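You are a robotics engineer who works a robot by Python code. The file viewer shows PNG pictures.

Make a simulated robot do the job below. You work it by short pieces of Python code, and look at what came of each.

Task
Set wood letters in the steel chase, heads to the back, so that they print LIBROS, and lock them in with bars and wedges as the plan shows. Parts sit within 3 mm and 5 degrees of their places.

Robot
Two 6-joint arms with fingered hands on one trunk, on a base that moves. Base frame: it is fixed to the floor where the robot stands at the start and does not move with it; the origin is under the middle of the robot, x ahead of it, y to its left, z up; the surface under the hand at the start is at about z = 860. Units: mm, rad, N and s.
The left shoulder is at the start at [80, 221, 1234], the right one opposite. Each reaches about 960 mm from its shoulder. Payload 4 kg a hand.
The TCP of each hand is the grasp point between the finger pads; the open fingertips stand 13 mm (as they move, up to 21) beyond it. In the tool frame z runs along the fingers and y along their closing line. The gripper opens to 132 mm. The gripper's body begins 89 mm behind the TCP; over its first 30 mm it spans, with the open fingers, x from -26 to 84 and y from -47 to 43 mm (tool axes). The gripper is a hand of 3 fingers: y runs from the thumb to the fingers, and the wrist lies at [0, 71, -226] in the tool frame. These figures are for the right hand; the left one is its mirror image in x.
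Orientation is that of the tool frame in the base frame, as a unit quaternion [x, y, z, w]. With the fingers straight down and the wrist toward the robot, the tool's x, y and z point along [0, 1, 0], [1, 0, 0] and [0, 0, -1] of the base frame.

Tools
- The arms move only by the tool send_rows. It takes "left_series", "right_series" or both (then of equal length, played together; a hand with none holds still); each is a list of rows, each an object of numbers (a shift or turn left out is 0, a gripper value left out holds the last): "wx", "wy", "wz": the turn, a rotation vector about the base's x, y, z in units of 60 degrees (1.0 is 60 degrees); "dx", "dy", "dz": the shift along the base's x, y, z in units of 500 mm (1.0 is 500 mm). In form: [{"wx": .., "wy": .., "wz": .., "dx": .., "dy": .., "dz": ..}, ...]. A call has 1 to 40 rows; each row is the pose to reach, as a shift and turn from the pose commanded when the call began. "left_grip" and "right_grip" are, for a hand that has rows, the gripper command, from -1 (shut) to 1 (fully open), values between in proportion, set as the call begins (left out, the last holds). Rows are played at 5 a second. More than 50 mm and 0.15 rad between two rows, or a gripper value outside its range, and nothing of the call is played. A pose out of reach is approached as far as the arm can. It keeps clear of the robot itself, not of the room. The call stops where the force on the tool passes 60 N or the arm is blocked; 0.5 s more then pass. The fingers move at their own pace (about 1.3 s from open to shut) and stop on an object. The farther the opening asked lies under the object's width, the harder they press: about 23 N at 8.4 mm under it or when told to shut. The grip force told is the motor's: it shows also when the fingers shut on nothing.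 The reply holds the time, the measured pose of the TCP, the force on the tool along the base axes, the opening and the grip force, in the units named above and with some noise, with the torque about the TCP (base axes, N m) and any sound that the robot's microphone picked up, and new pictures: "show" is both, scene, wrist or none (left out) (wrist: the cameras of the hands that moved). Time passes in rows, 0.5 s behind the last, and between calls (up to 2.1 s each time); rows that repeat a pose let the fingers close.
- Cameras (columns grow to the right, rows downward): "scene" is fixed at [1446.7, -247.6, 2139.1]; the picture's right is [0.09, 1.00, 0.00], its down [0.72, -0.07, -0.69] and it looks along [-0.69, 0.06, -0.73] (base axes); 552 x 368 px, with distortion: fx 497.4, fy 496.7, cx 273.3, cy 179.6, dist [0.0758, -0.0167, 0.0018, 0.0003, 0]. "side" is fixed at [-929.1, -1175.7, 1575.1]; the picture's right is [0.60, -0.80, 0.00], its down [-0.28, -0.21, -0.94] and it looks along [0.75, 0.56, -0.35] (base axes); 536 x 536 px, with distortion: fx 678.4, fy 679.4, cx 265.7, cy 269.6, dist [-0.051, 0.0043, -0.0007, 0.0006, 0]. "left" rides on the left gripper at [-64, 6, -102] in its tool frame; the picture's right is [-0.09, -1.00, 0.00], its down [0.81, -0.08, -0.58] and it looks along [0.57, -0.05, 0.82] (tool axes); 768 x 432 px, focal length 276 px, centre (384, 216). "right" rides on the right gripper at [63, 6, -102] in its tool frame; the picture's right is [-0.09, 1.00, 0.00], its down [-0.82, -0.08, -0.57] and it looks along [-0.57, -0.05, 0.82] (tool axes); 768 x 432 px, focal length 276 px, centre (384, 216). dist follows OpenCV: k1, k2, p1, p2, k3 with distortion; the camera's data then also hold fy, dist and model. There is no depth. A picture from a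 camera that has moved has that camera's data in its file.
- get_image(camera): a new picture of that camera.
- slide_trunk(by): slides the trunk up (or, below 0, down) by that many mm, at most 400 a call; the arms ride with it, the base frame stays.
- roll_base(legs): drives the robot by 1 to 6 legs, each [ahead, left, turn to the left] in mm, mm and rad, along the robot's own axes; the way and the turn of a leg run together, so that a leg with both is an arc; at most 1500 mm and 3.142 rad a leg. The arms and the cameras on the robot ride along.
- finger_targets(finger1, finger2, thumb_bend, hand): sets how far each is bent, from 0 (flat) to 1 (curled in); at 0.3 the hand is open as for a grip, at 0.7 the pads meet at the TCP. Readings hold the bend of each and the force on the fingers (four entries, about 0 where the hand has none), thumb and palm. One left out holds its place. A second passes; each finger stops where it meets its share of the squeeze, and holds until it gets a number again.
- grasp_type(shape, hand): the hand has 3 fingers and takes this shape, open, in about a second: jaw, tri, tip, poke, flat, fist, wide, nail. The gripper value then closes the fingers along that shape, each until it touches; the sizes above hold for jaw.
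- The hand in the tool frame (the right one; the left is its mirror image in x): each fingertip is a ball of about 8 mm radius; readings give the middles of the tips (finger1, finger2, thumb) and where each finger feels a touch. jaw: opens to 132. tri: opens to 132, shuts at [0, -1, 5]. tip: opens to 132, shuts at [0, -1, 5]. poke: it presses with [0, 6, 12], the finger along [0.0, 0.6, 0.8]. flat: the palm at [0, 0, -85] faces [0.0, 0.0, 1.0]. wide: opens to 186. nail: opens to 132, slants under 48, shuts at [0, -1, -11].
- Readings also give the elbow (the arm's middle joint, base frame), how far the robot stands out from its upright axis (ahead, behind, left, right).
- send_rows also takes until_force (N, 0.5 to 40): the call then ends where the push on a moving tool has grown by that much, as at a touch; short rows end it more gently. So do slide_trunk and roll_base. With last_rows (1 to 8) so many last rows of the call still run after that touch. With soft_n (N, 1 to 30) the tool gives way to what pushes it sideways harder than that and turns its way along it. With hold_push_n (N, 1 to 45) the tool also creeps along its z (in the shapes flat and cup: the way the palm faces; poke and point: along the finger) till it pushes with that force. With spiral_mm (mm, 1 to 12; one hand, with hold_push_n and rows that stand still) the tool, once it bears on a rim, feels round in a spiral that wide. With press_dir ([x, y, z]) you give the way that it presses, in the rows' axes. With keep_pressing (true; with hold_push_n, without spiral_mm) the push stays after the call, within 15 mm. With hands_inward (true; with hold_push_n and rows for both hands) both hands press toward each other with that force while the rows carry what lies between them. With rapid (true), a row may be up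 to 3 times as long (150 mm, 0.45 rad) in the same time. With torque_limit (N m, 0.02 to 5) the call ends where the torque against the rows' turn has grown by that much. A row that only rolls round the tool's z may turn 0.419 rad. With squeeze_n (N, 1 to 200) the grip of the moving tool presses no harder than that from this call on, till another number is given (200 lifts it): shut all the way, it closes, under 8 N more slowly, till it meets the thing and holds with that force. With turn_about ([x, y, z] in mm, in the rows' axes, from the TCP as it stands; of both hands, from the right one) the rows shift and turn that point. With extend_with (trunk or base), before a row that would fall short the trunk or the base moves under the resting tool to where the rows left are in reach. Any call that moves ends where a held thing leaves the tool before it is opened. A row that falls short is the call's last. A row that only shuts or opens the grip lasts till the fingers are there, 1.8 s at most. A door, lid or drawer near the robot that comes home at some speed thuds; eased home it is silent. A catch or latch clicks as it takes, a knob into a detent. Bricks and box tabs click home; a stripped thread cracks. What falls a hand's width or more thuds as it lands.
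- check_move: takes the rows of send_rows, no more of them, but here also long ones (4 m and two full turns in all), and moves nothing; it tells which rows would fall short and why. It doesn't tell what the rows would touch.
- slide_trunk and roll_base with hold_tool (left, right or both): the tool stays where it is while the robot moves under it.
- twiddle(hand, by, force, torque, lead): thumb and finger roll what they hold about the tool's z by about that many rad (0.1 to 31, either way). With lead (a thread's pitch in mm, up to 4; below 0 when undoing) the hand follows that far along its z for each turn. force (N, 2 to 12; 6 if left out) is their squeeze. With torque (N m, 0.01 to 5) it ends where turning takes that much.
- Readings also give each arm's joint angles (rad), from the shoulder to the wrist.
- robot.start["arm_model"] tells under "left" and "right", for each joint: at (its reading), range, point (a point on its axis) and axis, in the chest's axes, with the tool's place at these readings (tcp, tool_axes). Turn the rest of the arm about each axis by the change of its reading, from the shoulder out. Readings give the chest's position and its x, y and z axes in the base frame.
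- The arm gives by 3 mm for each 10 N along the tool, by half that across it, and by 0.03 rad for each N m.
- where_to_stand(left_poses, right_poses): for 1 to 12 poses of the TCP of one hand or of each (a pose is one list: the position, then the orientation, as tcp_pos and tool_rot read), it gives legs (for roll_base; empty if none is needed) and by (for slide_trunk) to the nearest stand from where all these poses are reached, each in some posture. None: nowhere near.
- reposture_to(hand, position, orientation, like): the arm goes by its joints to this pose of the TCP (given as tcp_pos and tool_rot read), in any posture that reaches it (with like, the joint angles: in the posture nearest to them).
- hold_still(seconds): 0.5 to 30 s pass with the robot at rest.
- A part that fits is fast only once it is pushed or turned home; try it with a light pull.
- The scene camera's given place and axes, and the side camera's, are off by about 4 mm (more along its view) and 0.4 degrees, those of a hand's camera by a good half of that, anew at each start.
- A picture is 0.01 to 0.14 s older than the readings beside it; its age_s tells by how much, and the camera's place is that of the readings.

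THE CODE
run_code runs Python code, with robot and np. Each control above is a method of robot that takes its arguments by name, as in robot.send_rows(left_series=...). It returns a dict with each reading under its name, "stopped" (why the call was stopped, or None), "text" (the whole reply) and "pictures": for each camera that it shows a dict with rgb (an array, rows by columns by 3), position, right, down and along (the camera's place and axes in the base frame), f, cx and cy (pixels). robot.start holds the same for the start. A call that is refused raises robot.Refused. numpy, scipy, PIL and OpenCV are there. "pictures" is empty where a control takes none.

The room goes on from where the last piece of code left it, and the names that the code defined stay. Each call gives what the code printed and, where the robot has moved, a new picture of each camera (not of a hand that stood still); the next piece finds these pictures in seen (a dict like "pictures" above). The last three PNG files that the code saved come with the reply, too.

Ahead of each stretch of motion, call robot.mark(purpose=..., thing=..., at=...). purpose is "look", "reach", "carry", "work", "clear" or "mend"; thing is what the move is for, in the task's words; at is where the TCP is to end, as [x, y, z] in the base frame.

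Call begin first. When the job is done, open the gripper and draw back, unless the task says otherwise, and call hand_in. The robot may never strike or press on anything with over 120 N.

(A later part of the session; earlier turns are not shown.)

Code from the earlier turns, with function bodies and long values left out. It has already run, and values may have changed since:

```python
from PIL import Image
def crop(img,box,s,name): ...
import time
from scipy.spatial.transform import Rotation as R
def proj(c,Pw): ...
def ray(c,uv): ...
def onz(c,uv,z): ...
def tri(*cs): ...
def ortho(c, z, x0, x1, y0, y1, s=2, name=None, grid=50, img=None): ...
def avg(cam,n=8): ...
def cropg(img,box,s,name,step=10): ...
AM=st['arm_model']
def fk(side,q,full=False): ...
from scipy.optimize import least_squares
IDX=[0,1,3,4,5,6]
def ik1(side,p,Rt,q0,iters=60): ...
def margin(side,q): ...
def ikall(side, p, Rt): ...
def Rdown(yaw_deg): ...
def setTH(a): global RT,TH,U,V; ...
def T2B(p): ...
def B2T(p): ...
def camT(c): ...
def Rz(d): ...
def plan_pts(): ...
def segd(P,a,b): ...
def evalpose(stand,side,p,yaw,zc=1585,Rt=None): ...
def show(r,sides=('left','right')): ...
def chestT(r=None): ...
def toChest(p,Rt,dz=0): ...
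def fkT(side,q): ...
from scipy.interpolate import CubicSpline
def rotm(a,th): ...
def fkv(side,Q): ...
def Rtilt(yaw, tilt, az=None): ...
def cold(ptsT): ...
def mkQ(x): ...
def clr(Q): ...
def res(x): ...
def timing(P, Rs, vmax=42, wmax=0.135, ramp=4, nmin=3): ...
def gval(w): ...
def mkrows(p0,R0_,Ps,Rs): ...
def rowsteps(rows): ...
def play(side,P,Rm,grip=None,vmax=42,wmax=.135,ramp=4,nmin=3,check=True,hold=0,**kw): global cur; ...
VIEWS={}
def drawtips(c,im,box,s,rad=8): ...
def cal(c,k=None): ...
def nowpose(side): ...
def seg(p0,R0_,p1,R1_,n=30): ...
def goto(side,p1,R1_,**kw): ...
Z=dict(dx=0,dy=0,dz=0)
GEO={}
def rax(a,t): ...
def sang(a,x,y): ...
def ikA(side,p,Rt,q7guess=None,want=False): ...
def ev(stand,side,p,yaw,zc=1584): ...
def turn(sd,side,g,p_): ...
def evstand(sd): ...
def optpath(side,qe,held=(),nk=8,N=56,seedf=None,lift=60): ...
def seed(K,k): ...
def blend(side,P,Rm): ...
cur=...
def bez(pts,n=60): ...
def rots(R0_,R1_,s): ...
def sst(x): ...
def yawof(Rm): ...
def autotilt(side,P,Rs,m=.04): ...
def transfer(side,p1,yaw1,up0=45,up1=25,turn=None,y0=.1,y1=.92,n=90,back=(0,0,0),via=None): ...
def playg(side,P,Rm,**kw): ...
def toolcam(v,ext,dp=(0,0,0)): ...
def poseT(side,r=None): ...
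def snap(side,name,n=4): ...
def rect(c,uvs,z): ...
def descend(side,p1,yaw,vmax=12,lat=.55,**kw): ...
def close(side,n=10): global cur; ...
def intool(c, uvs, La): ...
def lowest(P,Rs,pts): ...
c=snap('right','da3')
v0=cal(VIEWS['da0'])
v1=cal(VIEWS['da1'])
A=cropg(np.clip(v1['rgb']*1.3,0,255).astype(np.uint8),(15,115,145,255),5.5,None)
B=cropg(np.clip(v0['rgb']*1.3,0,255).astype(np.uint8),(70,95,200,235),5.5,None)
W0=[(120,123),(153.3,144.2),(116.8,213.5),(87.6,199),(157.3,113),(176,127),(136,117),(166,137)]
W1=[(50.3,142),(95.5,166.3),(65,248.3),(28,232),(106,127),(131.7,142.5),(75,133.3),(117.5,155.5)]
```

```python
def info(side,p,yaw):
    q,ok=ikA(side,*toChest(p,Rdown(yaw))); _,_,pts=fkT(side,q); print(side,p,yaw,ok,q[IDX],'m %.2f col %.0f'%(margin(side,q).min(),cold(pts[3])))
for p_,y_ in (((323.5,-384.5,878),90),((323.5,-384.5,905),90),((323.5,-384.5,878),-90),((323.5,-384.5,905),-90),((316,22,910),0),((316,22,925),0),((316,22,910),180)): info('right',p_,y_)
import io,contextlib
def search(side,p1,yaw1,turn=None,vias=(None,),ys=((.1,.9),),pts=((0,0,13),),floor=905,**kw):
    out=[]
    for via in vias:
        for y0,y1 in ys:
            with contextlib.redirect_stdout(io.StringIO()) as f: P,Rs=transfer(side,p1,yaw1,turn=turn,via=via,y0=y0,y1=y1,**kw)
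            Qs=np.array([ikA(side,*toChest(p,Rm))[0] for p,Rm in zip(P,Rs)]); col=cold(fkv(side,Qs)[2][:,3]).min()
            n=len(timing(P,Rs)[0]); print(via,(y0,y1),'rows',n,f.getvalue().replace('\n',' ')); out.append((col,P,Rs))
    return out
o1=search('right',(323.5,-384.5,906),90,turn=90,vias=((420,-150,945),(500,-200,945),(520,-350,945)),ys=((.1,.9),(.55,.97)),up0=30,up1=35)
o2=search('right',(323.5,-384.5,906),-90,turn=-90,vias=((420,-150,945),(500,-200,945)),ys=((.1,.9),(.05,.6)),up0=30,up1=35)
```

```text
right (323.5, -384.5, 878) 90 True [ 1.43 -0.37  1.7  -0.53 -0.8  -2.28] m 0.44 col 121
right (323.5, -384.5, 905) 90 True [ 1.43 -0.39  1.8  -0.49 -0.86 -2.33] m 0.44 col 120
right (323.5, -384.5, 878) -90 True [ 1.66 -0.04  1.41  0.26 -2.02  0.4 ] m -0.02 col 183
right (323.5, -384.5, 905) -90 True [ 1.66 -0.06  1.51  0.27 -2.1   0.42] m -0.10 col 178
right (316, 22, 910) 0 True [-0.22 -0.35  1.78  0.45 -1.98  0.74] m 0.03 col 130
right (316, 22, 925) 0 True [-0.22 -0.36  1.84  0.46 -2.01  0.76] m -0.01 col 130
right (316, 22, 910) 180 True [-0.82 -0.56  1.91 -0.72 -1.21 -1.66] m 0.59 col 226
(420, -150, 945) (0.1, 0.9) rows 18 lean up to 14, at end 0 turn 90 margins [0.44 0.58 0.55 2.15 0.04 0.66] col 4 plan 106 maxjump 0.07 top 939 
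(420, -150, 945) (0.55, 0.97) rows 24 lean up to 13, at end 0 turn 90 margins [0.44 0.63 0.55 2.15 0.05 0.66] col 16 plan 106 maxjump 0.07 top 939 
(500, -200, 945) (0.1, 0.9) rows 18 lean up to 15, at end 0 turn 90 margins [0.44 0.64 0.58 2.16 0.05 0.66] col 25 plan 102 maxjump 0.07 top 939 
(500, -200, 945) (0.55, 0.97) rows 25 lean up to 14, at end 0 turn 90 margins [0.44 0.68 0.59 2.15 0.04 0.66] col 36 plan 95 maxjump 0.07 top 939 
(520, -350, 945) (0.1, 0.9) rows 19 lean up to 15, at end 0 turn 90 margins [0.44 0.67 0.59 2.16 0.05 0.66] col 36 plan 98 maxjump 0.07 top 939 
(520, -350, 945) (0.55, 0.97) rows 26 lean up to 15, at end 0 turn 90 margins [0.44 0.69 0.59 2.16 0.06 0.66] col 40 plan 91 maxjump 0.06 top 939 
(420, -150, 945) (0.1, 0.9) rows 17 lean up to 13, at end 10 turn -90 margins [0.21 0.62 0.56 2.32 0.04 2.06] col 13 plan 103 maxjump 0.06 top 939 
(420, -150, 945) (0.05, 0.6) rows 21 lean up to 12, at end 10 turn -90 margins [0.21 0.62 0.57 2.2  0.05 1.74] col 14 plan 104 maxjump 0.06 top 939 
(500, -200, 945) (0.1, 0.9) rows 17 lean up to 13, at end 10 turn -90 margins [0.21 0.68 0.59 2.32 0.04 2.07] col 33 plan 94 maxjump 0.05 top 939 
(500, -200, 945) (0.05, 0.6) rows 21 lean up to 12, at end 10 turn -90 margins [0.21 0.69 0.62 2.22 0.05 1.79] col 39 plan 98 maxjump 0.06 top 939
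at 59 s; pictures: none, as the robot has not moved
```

```python
PL=np.array([[489+154*t,84-430*s_,862+258*t] for t in np.linspace(0,1,14) for s_ in np.linspace(0,1,30)]); PL[:,0]-=4
def plangap(A):
    # distance of points in front of the plan board
    d=(486+(A[...,2]-862)*.59-A[...,0])*.861; side=np.maximum(np.maximum(A[...,1]-88,-352-A[...,1]),0); top=np.maximum(A[...,2]-1122,0)
    return np.where((side>0)|(top>0),np.sqrt(np.maximum(d,0)**2+side**2+top**2),d)
def plan(side,p1,yaw1,held=(),w=60,floor=915,out=(0,0,10),inn=(0,0,10),colmin=78,nk=7,N=44,other=None,seedq=None,verbose=True,slope=2.5):
    p0,R0_=poseT(side); p1=np.array(p1,float); R1_=Rdown(yaw1) if np.isscalar(yaw1) else yaw1
    out=np.array(out,float); inn=np.array(inn,float)
    def lean(p,Rm): 
        with contextlib.redirect_stdout(io.StringIO()): pass
        C,o=chestT(); sh=o+C@GEO[side]['pts'][1]; wv=p+Rm@GEO[side]['wt']-sh; a=np.arctan2(wv[1],wv[0]); ax=np.array([np.sin(a),-np.cos(a),0])
        for t in np.arange(0,30,.5):
            Rr=rax(ax,np.radians(t))@Rm; q,ok=ikA(side,*toChest(p,Rr))
            if q[5]>-1.995: break
        return Rr,q
    Ra,q0=lean(p0+out,R0_); Rb,qe=lean(p1+inn,R1_)
    rg=np.array(AM[side]['range']); kn=np.linspace(0,1,nk); ss=np.linspace(0,1,N); sx=1 if side=='right' else -1
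    h=w/2+8; low=[[12,h,13],[-12,h,13],[0,-h,12]]+[list(t) for t in held]; up=[[0,h+25,-35],[0,-h-25,-35],[84*sx,6,-100],[0,110,-226]]
    O=np.array(low+up,float); nl=len(low)
    A0=p0+out+O[:nl]@Ra.T; A1=p1+inn+O[:nl]@Rb.T
    def mk(x,s):
        K=np.zeros((nk,7)); K[0]=q0;K[-1]=qe; K[1:-1][:,IDX]=x.reshape(nk-2,6)
        return CubicSpline(kn,K,bc_type='natural')(s)
    def geo(Q):
        p,Rm,pts=fkv(side,Q); A=p[:,None]+np.einsum('nij,kj->nki',Rm,O)
        req=np.minimum(floor,np.minimum(A0[:,2]+slope*np.linalg.norm(A[:,:nl,:2]-A0[:,:2],axis=-1),A1[:,2]+slope*np.linalg.norm(A[:,:nl,:2]-A1[:,:2],axis=-1)))
        return p,Rm,pts,A,req
    pg=min(35,plangap(A0).min(),plangap(A1).min())
    def res(x):
        Q=mk(x,ss); p,Rm,pts,A,req=geo(Q)
        dp=np.diff(p,axis=0)/40; dR=(Rm[1:]-Rm[:-1]).reshape(-1,9)/1.414/.135; dq=np.diff(Q,axis=0)/.4
        mg=np.minimum(Q-rg[:,0],rg[:,1]-Q)[:,IDX]; ramp=np.minimum(1,np.minimum(ss,1-ss)*8)[:,None]
        r_=[dp.ravel(),dR.ravel(),dq.ravel(),(np.maximum(0,.01+.04*ramp-mg)*40).ravel(),np.maximum(0,pg-plangap(A)).ravel()/5,np.maximum(0,req-A[:,:nl,2]).ravel()/4,
            np.maximum(0,colmin-cold(pts[:,3]))/5,(np.diff(dp,axis=0)*3).ravel(),Rm[:,:2,2].ravel()*.8]
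        if other is not None: r_.append(np.maximum(0,other[1]-np.linalg.norm(np.concatenate([A,pts[:,5:6]],1)[:,:,None]-other[0][None,None],axis=-1).min(-1)).ravel()/10)
        return np.concatenate(r_)
    K=q0+(qe-q0)*kn[1:-1,None]
    o=least_squares(res,K[:,IDX].ravel(),max_nfev=35); Q=mk(o.x,np.linspace(0,1,140)); p,Rm,pts,A,req=geo(Q)
    sd=np.linspace(0,1,140)
    # take out the model's small error at both ends
    p=p+np.outer(1-sd,p0+out-p[0])+np.outer(sd,p1+inn-p[-1])
    n0=max(2,int(np.linalg.norm(out)/1.5)); n1=max(2,int(np.linalg.norm(inn)/1.5))
    Pa,Rsa=seg(p0,R0_,p0+out,Ra,n0); Pb,Rsb=seg(p1+inn,Rb,p1,R1_,n1)
    P=np.r_[Pa[:-1],p,Pb[1:]]; Rs=np.r_[Rsa[:-1],Rm,Rsb[1:]]
    if verbose:
        mg=np.minimum(Q-rg[:,0],rg[:,1]-Q)[:,IDX].min(0)
        print('rows',len(timing(P,Rs)[0]),'len %.0f'%np.linalg.norm(np.diff(P,axis=0),axis=1).sum(),'rot %.0f'%np.degrees(R.from_matrix(Rs[1:]@Rs[:-1].transpose(0,2,1)).magnitude().sum()),'margins',mg,'col %.0f'%cold(pts[:,3]).min(),'plan %.0f'%plangap(A).min(),'under floor %.1f'%(req-A[:,:nl,2]).max(),'lean %.0f'%np.degrees(np.arccos(-Rs[:,2,2].max())),'top %.0f'%P[:,2].max())
        print(P[np.linspace(0,len(P)-1,9).astype(int)].round(0).tolist())
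    return P,Rs
t0=time.time(); P_,R_=plan('right',(323.5,-384.5,906),90,w=80); print(time.time()-t0)
play('right',P_,R_,check='only')
```

```text
rows 19 len 607 rot 101 margins [0.44 0.7  0.55 2.23 0.05 0.65] col 78 plan 62 under floor 7.3 lean 16 top 976
[[348.0, 127.0, 911.0], [349.0, 98.0, 946.0], [361.0, 36.0, 957.0], [378.0, -37.0, 940.0], [407.0, -110.0, 939.0], [416.0, -191.0, 947.0], [399.0, -271.0, 971.0], [360.0, -344.0, 961.0], [324.0, -384.0, 906.0]]
1.452458381652832
ok 19 (np.float64(40.18826492796537), np.float64(0.12983602338291442))
at 59 s; pictures: scene, side
```

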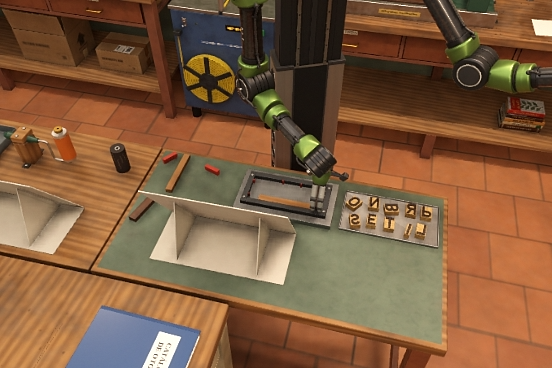

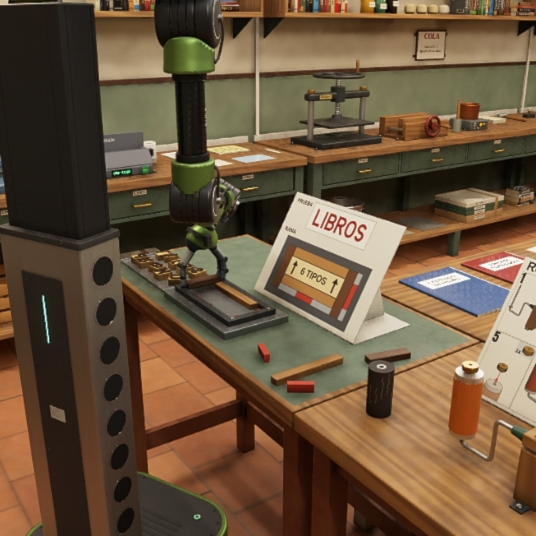

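```python
def release(side,w,rise=12,wait=1,shift=(0,0)):
    global cur
    d=RT@np.array([shift[0],shift[1],0.])
    rows=[dict(Z)]*wait+[dict(dx=d[0]*k/500,dy=d[1]*k/500,dz=rise*k/500) for k in (.2,.65,1)]
    cur=robot.send_rows(**{side+'_series':rows,side+'_grip':gval(w)}); show(cur,[side])
    for ln in cur['text'].split('\n'):
        if any(w_ in ln.lower() for w_ in ('sound','heard','click','thud')): print('  >>',ln)
robot.mark(purpose='clear',thing='short dark bar',at=T2B([348,127.5,923]).tolist())
release('right',111)
c=snap('right','da4'); ortho(c,897,270,430,-130,180,4.6,'b.png',grid=10)
```

```text
t 61.0 stopped None
right T [348.96 127.73 922.5 ] yaw -0.0 z [-0.001, -0.002, -1.0] F [ 0.44 -0.05  1.4 ] w 110.6 g 0.0 q [-0.405, -0.11, 0.0, 1.618, 0.55, -1.951, 0.944]
da4 pose [349.91 127.84 922.63] yaw 0.03 lean [-0.05  0.    0.  ] diff [1.58 0.18 0.22]
at 61 s; pictures: scene, right, side, b.png
```

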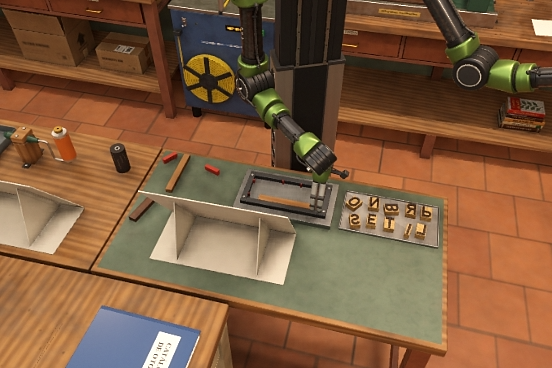

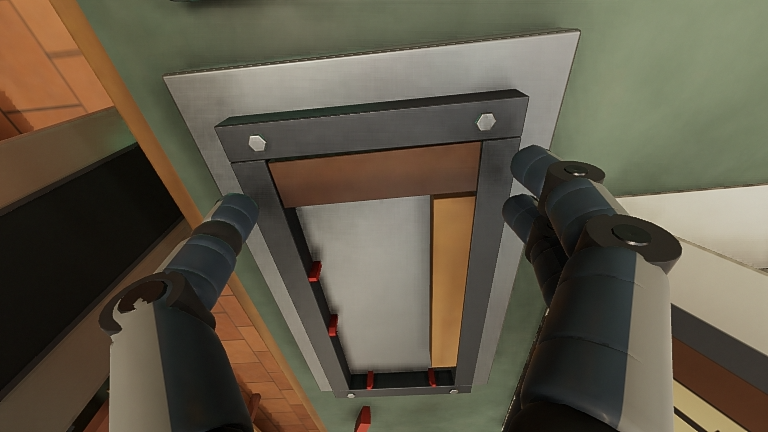

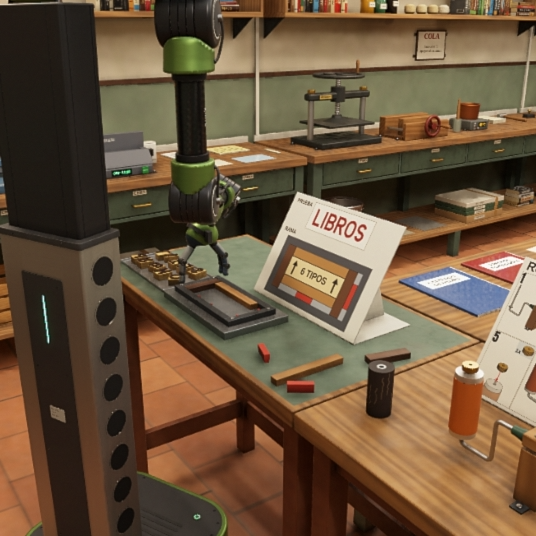

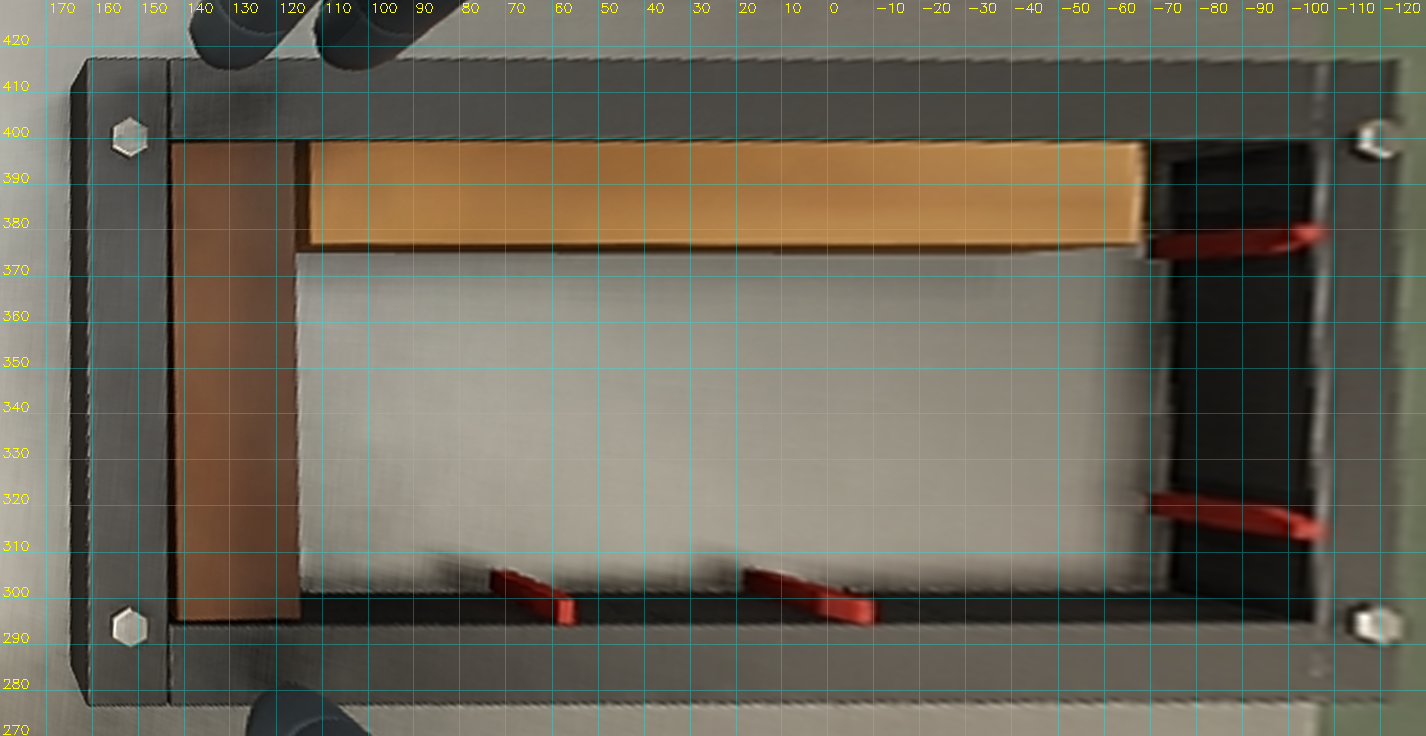

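```python
robot.mark(purpose='reach',thing='second long bar',at=T2B([323.5,-384.5,878]).tolist())
P_,R_=plan('right',(323.5,-384.5,906),90,w=70,out=(0,0,3),inn=(0,0,8),slope=1.5)
if play('right',P_,R_,grip=gval(44)):
    c=snap('right','la0'); ortho(c,876.5,210,480,-480,-300,5,'b.png',grid=10)
```

```text
rows 19 len 596 rot 100 margins [0.44 0.74 0.52 2.2  0.05 0.66] col 78 plan 68 under floor 3.4 lean 17 top 990
[[350.0, 128.0, 923.0], [368.0, 60.0, 941.0], [392.0, -18.0, 943.0], [407.0, -99.0, 938.0], [417.0, -168.0, 953.0], [411.0, -230.0, 966.0], [390.0, -289.0, 988.0], [357.0, -347.0, 968.0], [324.0, -384.0, 906.0]]
19 rows t 65.2 stopped None
right T [ 322.72 -385.1   906.1 ] yaw 89.8 z [-0.005, 0.003, -1.0] F [-0.49 -0.71 -0.2 ] w 44.4 g 0.1 q [1.44, -0.386, 0.0, 1.798, -0.482, -0.867, -2.347]
la0 pose [ 322.09 -384.59  906.01] yaw 89.85 lean [0.18 0.29 0.  ] diff [-1.05  0.86 -0.15]
at 65 s; pictures: scene, right, side, b.png
```

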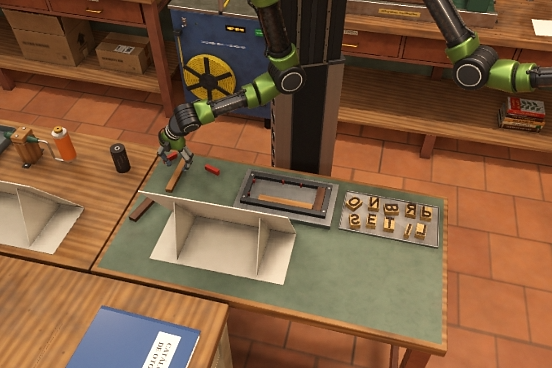

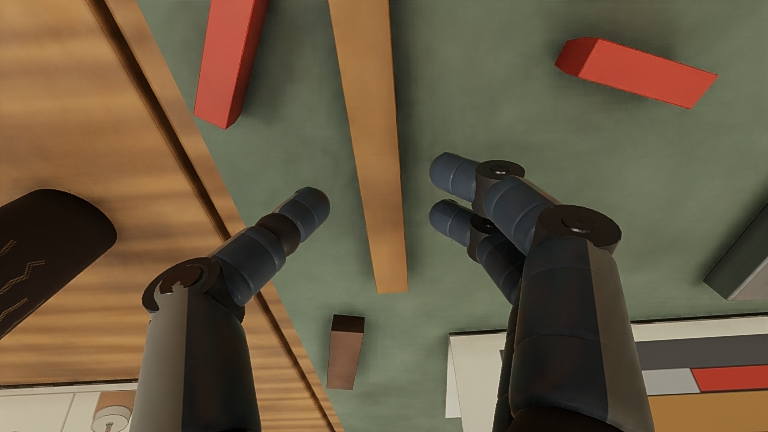

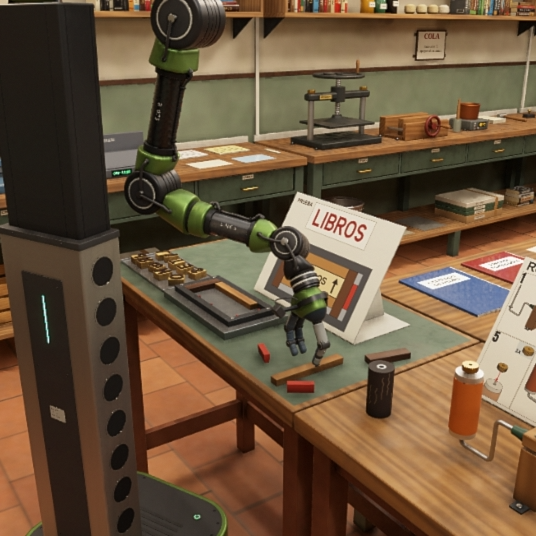

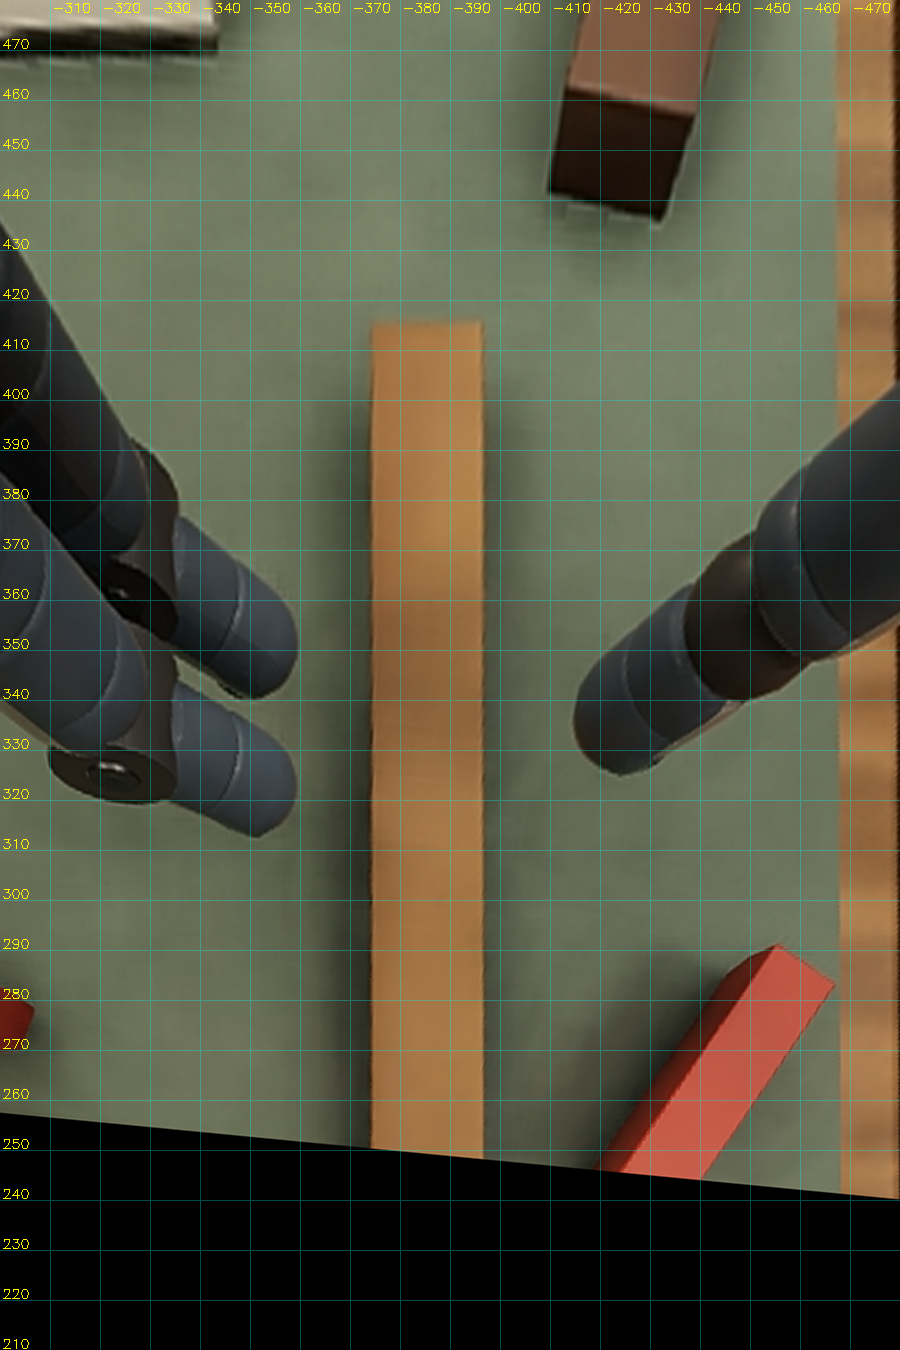

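```python
if descend('right',(325,-385.0,877.8),90):
    close('right',10); c=snap('right','la1')
    ortho(c,876.5,250,430,-420,-350,6,'a.png',grid=10)
    robot.mark(purpose='carry',thing='second long bar to the front of the chase',at=T2B([316,22,910]).tolist())
    P_,R_=plan('right',(315.5,22,926),180,w=24,held=[(91,11,16),(-91,11,16),(91,-11,16),(-91,-11,16)],out=(0,0,25),inn=(0,0,6),floor=912,slope=1.5)
    play('right',P_,R_,check='only')
```

```text
5 rows t 66.5 stopped None
right T [ 323.13 -385.38  879.3 ] yaw 89.8 z [0.007, -0.003, -1.0] F [-0.52  0.56 -0.1 ] w 44.4 g 0.1 q [1.44, -0.368, 0.0, 1.702, -0.517, -0.789, -2.288]
t 68.3 stopped None
right T [ 323.11 -385.6   879.3 ] yaw 89.8 z [0.007, -0.005, -1.0] F [ 1.04  0.37 -0.1 ] w 19.5 g 9.4 q [1.44, -0.368, 0.0, 1.702, -0.518, -0.789, -2.288]
[4.5, 4.5, 0.0, 0.0, 9.1, 0.0] [[12.7, 10.3, 4.6], [-12.1, 10.2, 5.0], [0.0, -12.9, 3.8]] [[11.2, 15.5, 5.4], [-12.1, 16.2, 5.2], [-0.1, -18.5, 3.5]]
la1 pose [ 322.75 -386.34  879.56] yaw 89.86 lean [-0.23 -0.38  0.  ] diff [-0.59 -1.23  0.43]
rows 19 len 562 rot 95 margins [0.43 0.56 0.47 2.16 0.47 0.62] col 78 plan 35 under floor 1.1 lean 13 top 1006
[[323.0, -386.0, 880.0], [330.0, -382.0, 919.0], [370.0, -344.0, 980.0], [411.0, -278.0, 999.0], [432.0, -194.0, 1005.0], [418.0, -122.0, 991.0], [387.0, -68.0, 970.0], [350.0, -18.0, 950.0], [316.0, 22.0, 926.0]]
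ok 19 (np.float64(39.85914116226391), np.float64(0.12920648372992202))
at 68 s; pictures: scene, right, side, a.png
```

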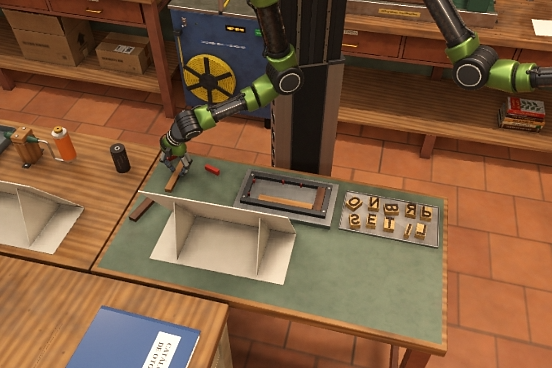

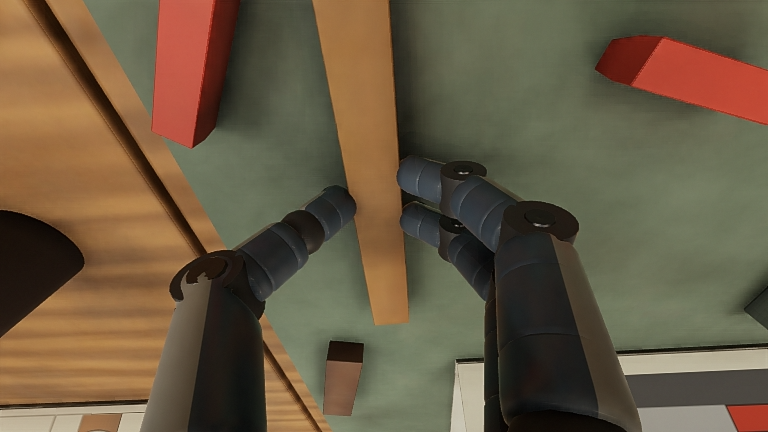

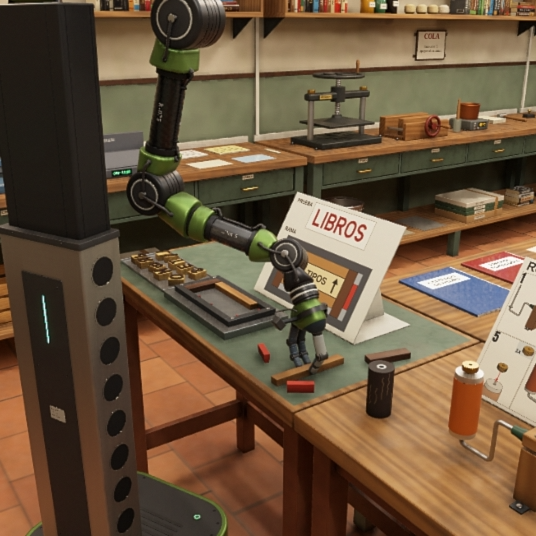

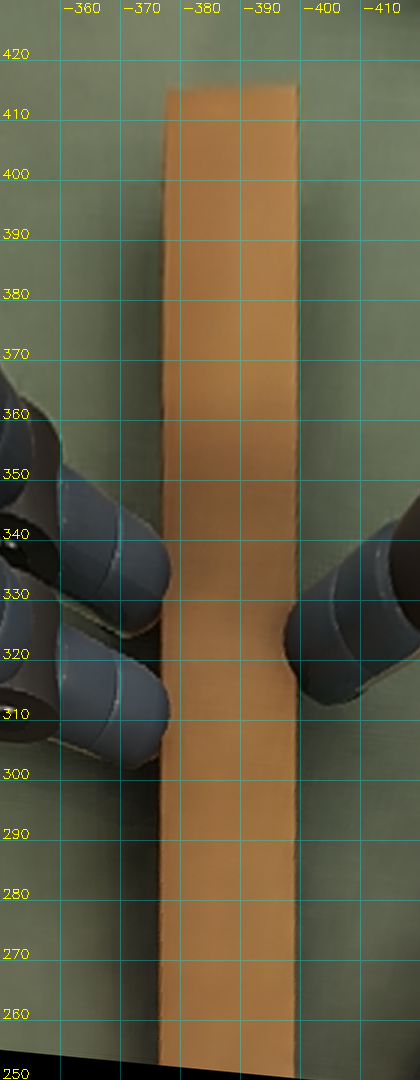

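```python
if play('right',P_,R_,vmax=36,wmax=.12):
    print(cur['right_finger forces'],cur.get('right_touch'))
    c=snap('right','la2'); ortho(c,897,270,430,-60,180,6,'a.png',grid=10)
    A=cropg(VIEWS['la1']['rgb'],(330,140,450,340),5,None); B=cropg(c['rgb'],(330,140,450,340),5,None); Image.fromarray(np.concatenate([A,B],1)).save('b.png')
```

```text
21 rows t 73.0 stopped None
right T [318.32  24.29 925.  ] yaw 179.8 z [-0.003, -0.005, -1.0] F [ 0.67 -0.08  0.  ] w 19.6 g 10.1 q [-0.81, -0.571, 0.0, 1.962, -0.703, -1.239, -1.696]
[4.5, 4.4, 0.0, 0.0, 8.9, 0.0] [[12.0, 9.7, 4.7], [-11.4, 10.3, 5.0], [-0.3, -12.3, 4.3]]
la2 pose [318.02  24.27 925.08] yaw 179.85 lean [-0.3   0.21  0.  ] diff [-0.49 -0.03  0.13]
at 73 s; pictures: scene, right, side, a.png, b.png
```

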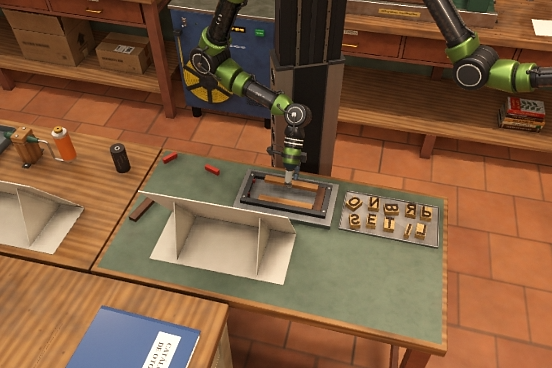

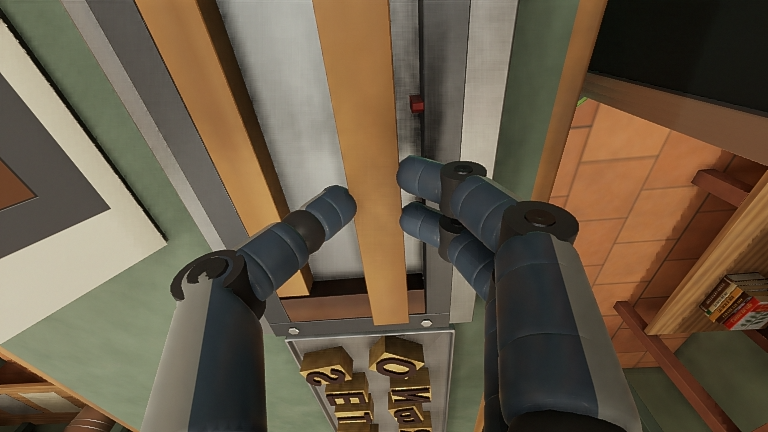

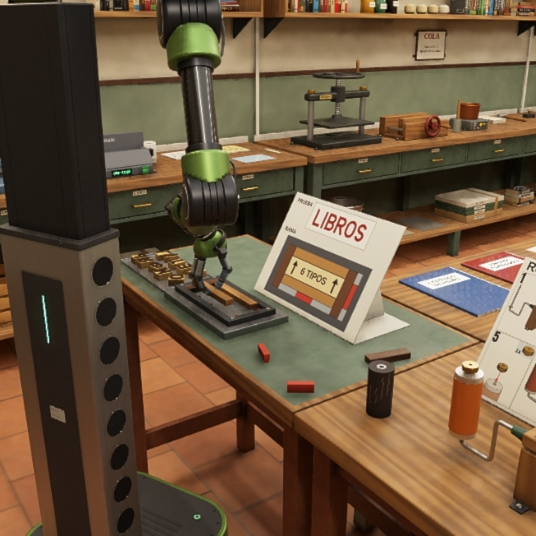

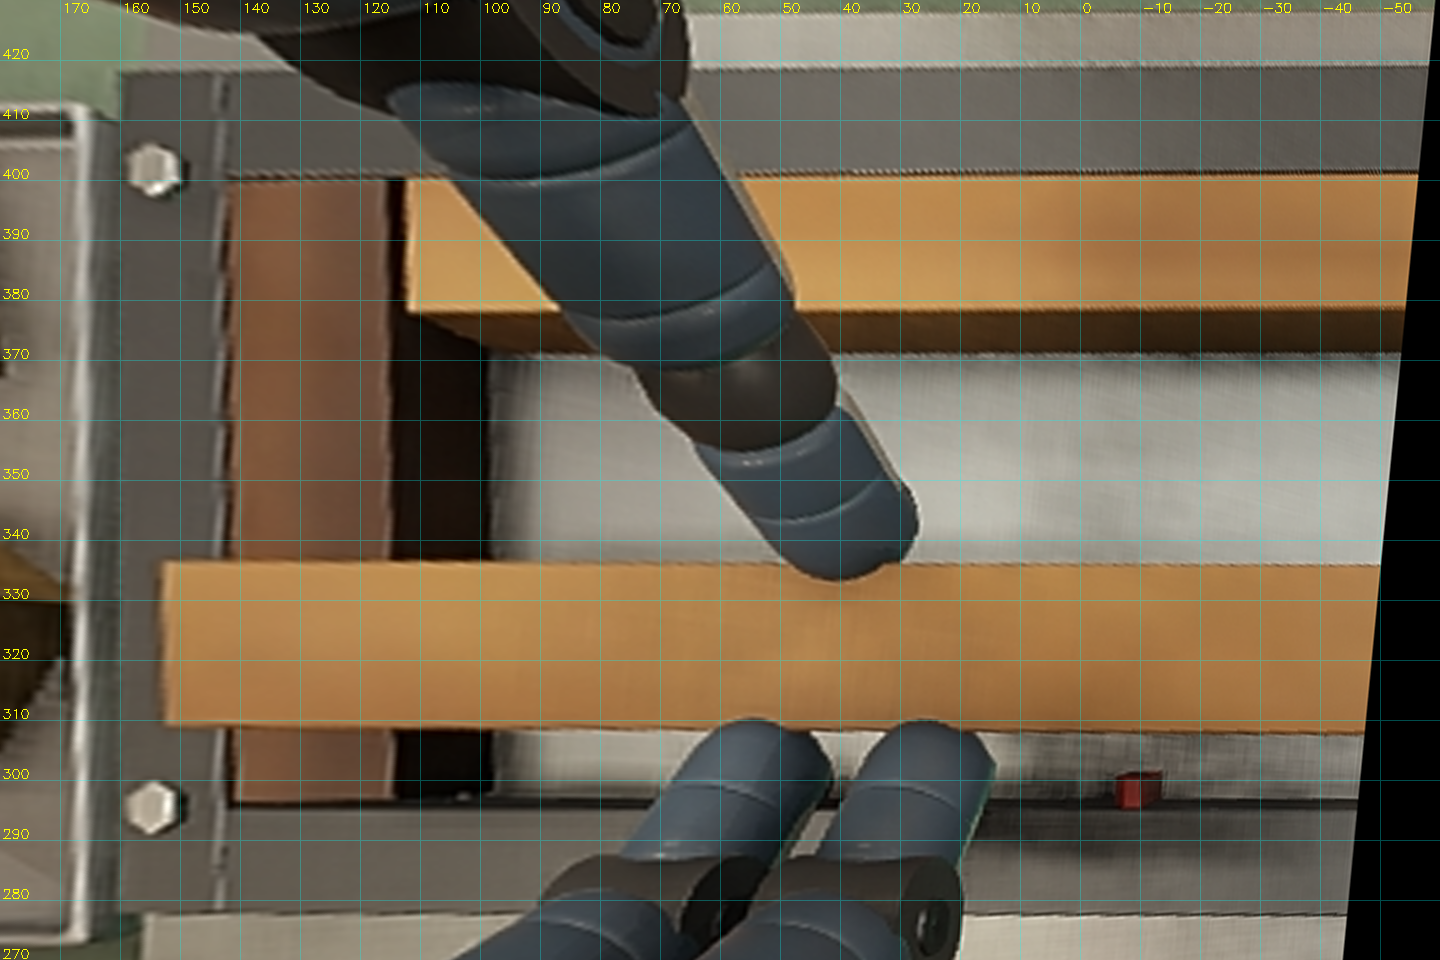

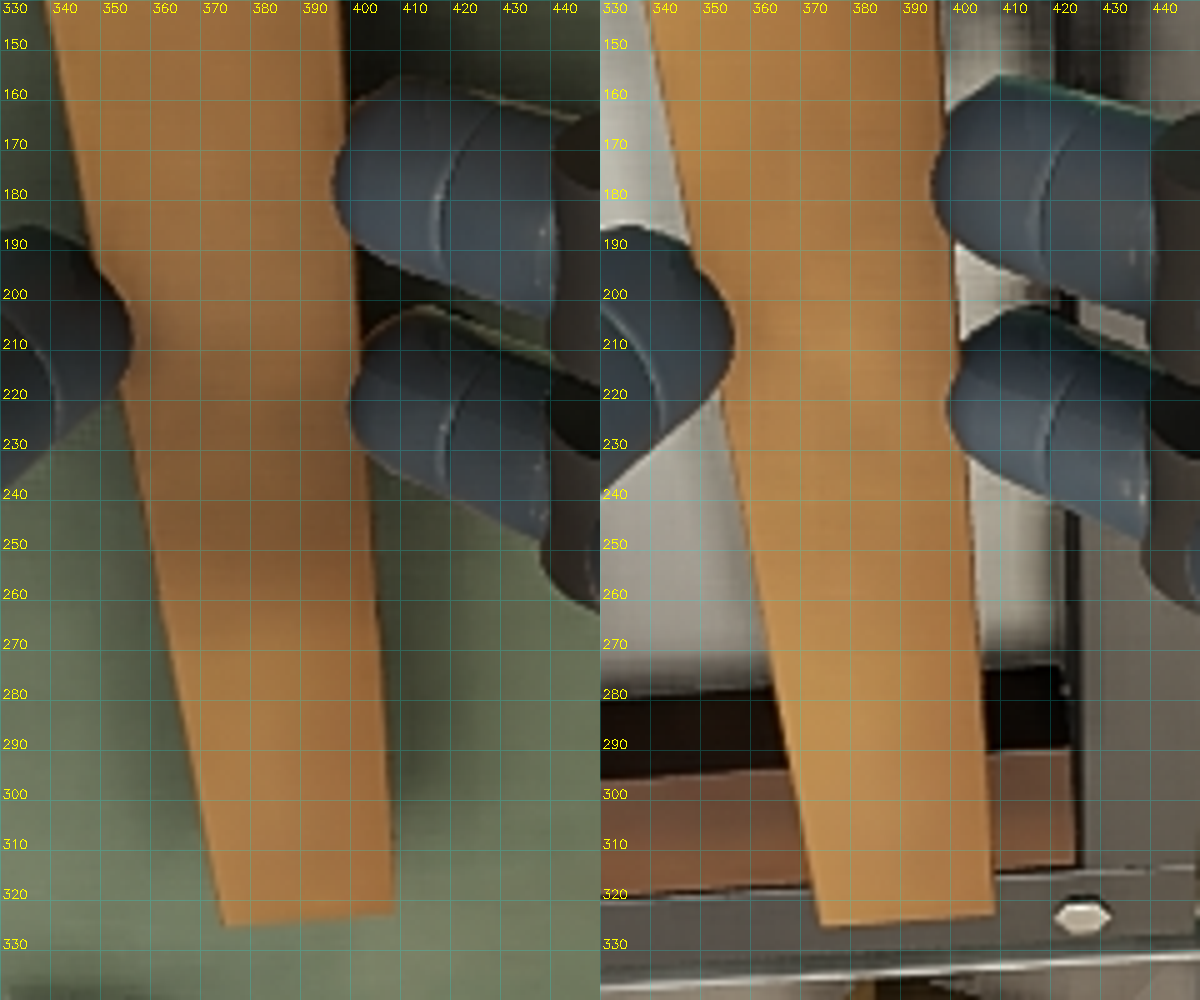

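```python
descend('right',(315.7,21.0,910.5),180.15,vmax=5,lat=.5,until_force=2.5)
c=snap('right','la3'); ortho(c,897,270,430,-60,180,6,'a.png',grid=10)
```

```text
5 rows t 74.5 stopped None
right T [315.13  21.34 910.  ] yaw -179.6 z [-0.002, 0.004, -1.0] F [-0.2   0.25 -0.8 ] w 19.6 g 9.9 q [-0.82, -0.576, 0.0, 1.92, -0.717, -1.201, -1.656]
la3 pose [315.44  20.67 910.66] yaw -179.69 lean [0.05 0.14 0.  ] diff [ 0.52 -1.12  1.1 ]
at 75 s; pictures: scene, right, side, a.png
```

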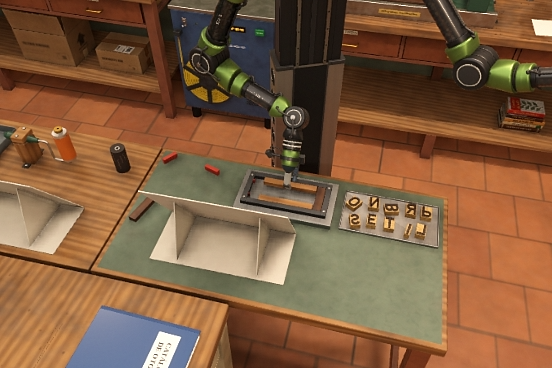

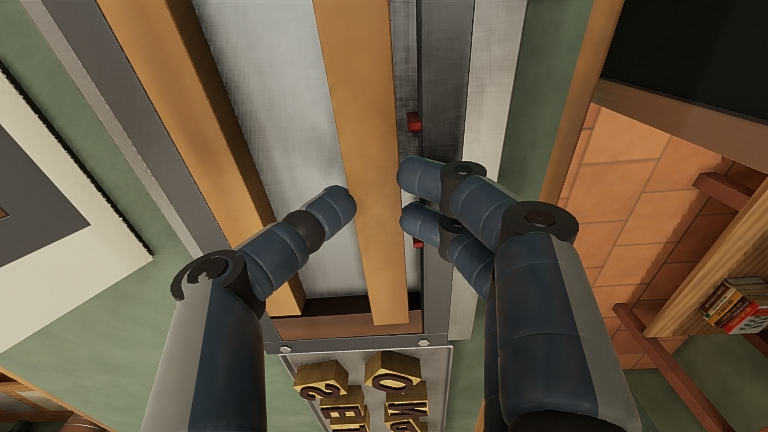

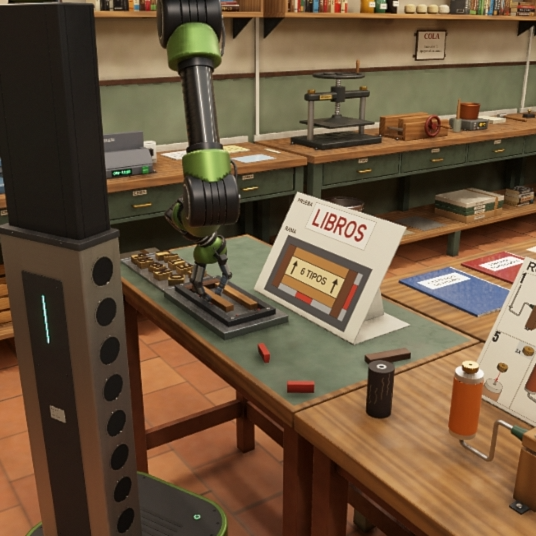

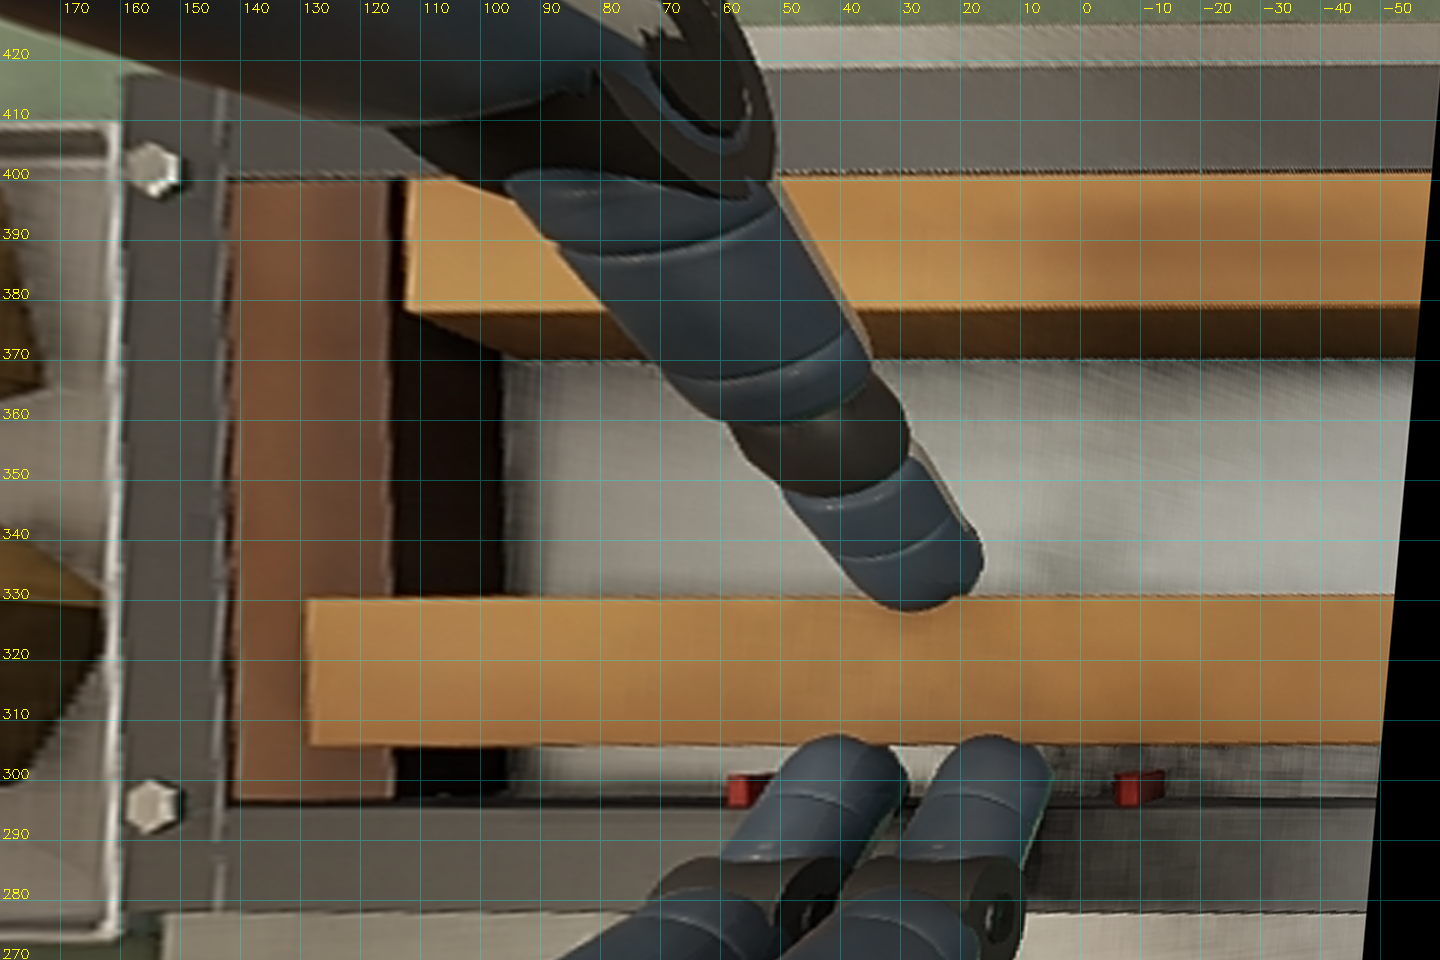

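```python
def nudge(side,du=0,dv=0,dz=0,dyaw=0,n=2,**kw):
    global cur
    d=RT@np.array([du,dv,dz],float); rows=[dict(dx=d[0]*k/500,dy=d[1]*k/500,dz=d[2]*k/500,wz=dyaw*k/60) for k in np.arange(1,n+1)/n]
    cur=robot.send_rows(**{side+'_series':rows},**kw); show(cur,[side])
nudge('right',du=.8,n=1)
robot.mark(purpose='clear',thing='second long bar',at=T2B([316,21,923]).tolist())
release('right',33)
c=snap('right','la4'); ortho(c,897,270,430,-60,180,6,'a.png',grid=10)
```

```text
t 74.8 stopped None
right T [314.88  21.15 909.8 ] yaw -179.6 z [-0.0, 0.003, -1.0] F [-1.06 -0.59 -1.  ] w 19.6 g 10.0 q [-0.822, -0.576, 0.0, 1.92, -0.717, -1.201, -1.655]
t 76.9 stopped None
right T [316.16  20.23 920.9 ] yaw -179.6 z [-0.002, 0.004, -1.0] F [-0.88  1.28  0.7 ] w 33.6 g 0.0 q [-0.819, -0.585, 0.0, 1.96, -0.709, -1.222, -1.679]
la4 pose [314.87  19.32 920.7 ] yaw -179.67 lean [0.08 0.15 0.  ] diff [-2.15 -1.51 -0.33]
at 77 s; pictures: scene, right, side, a.png
```

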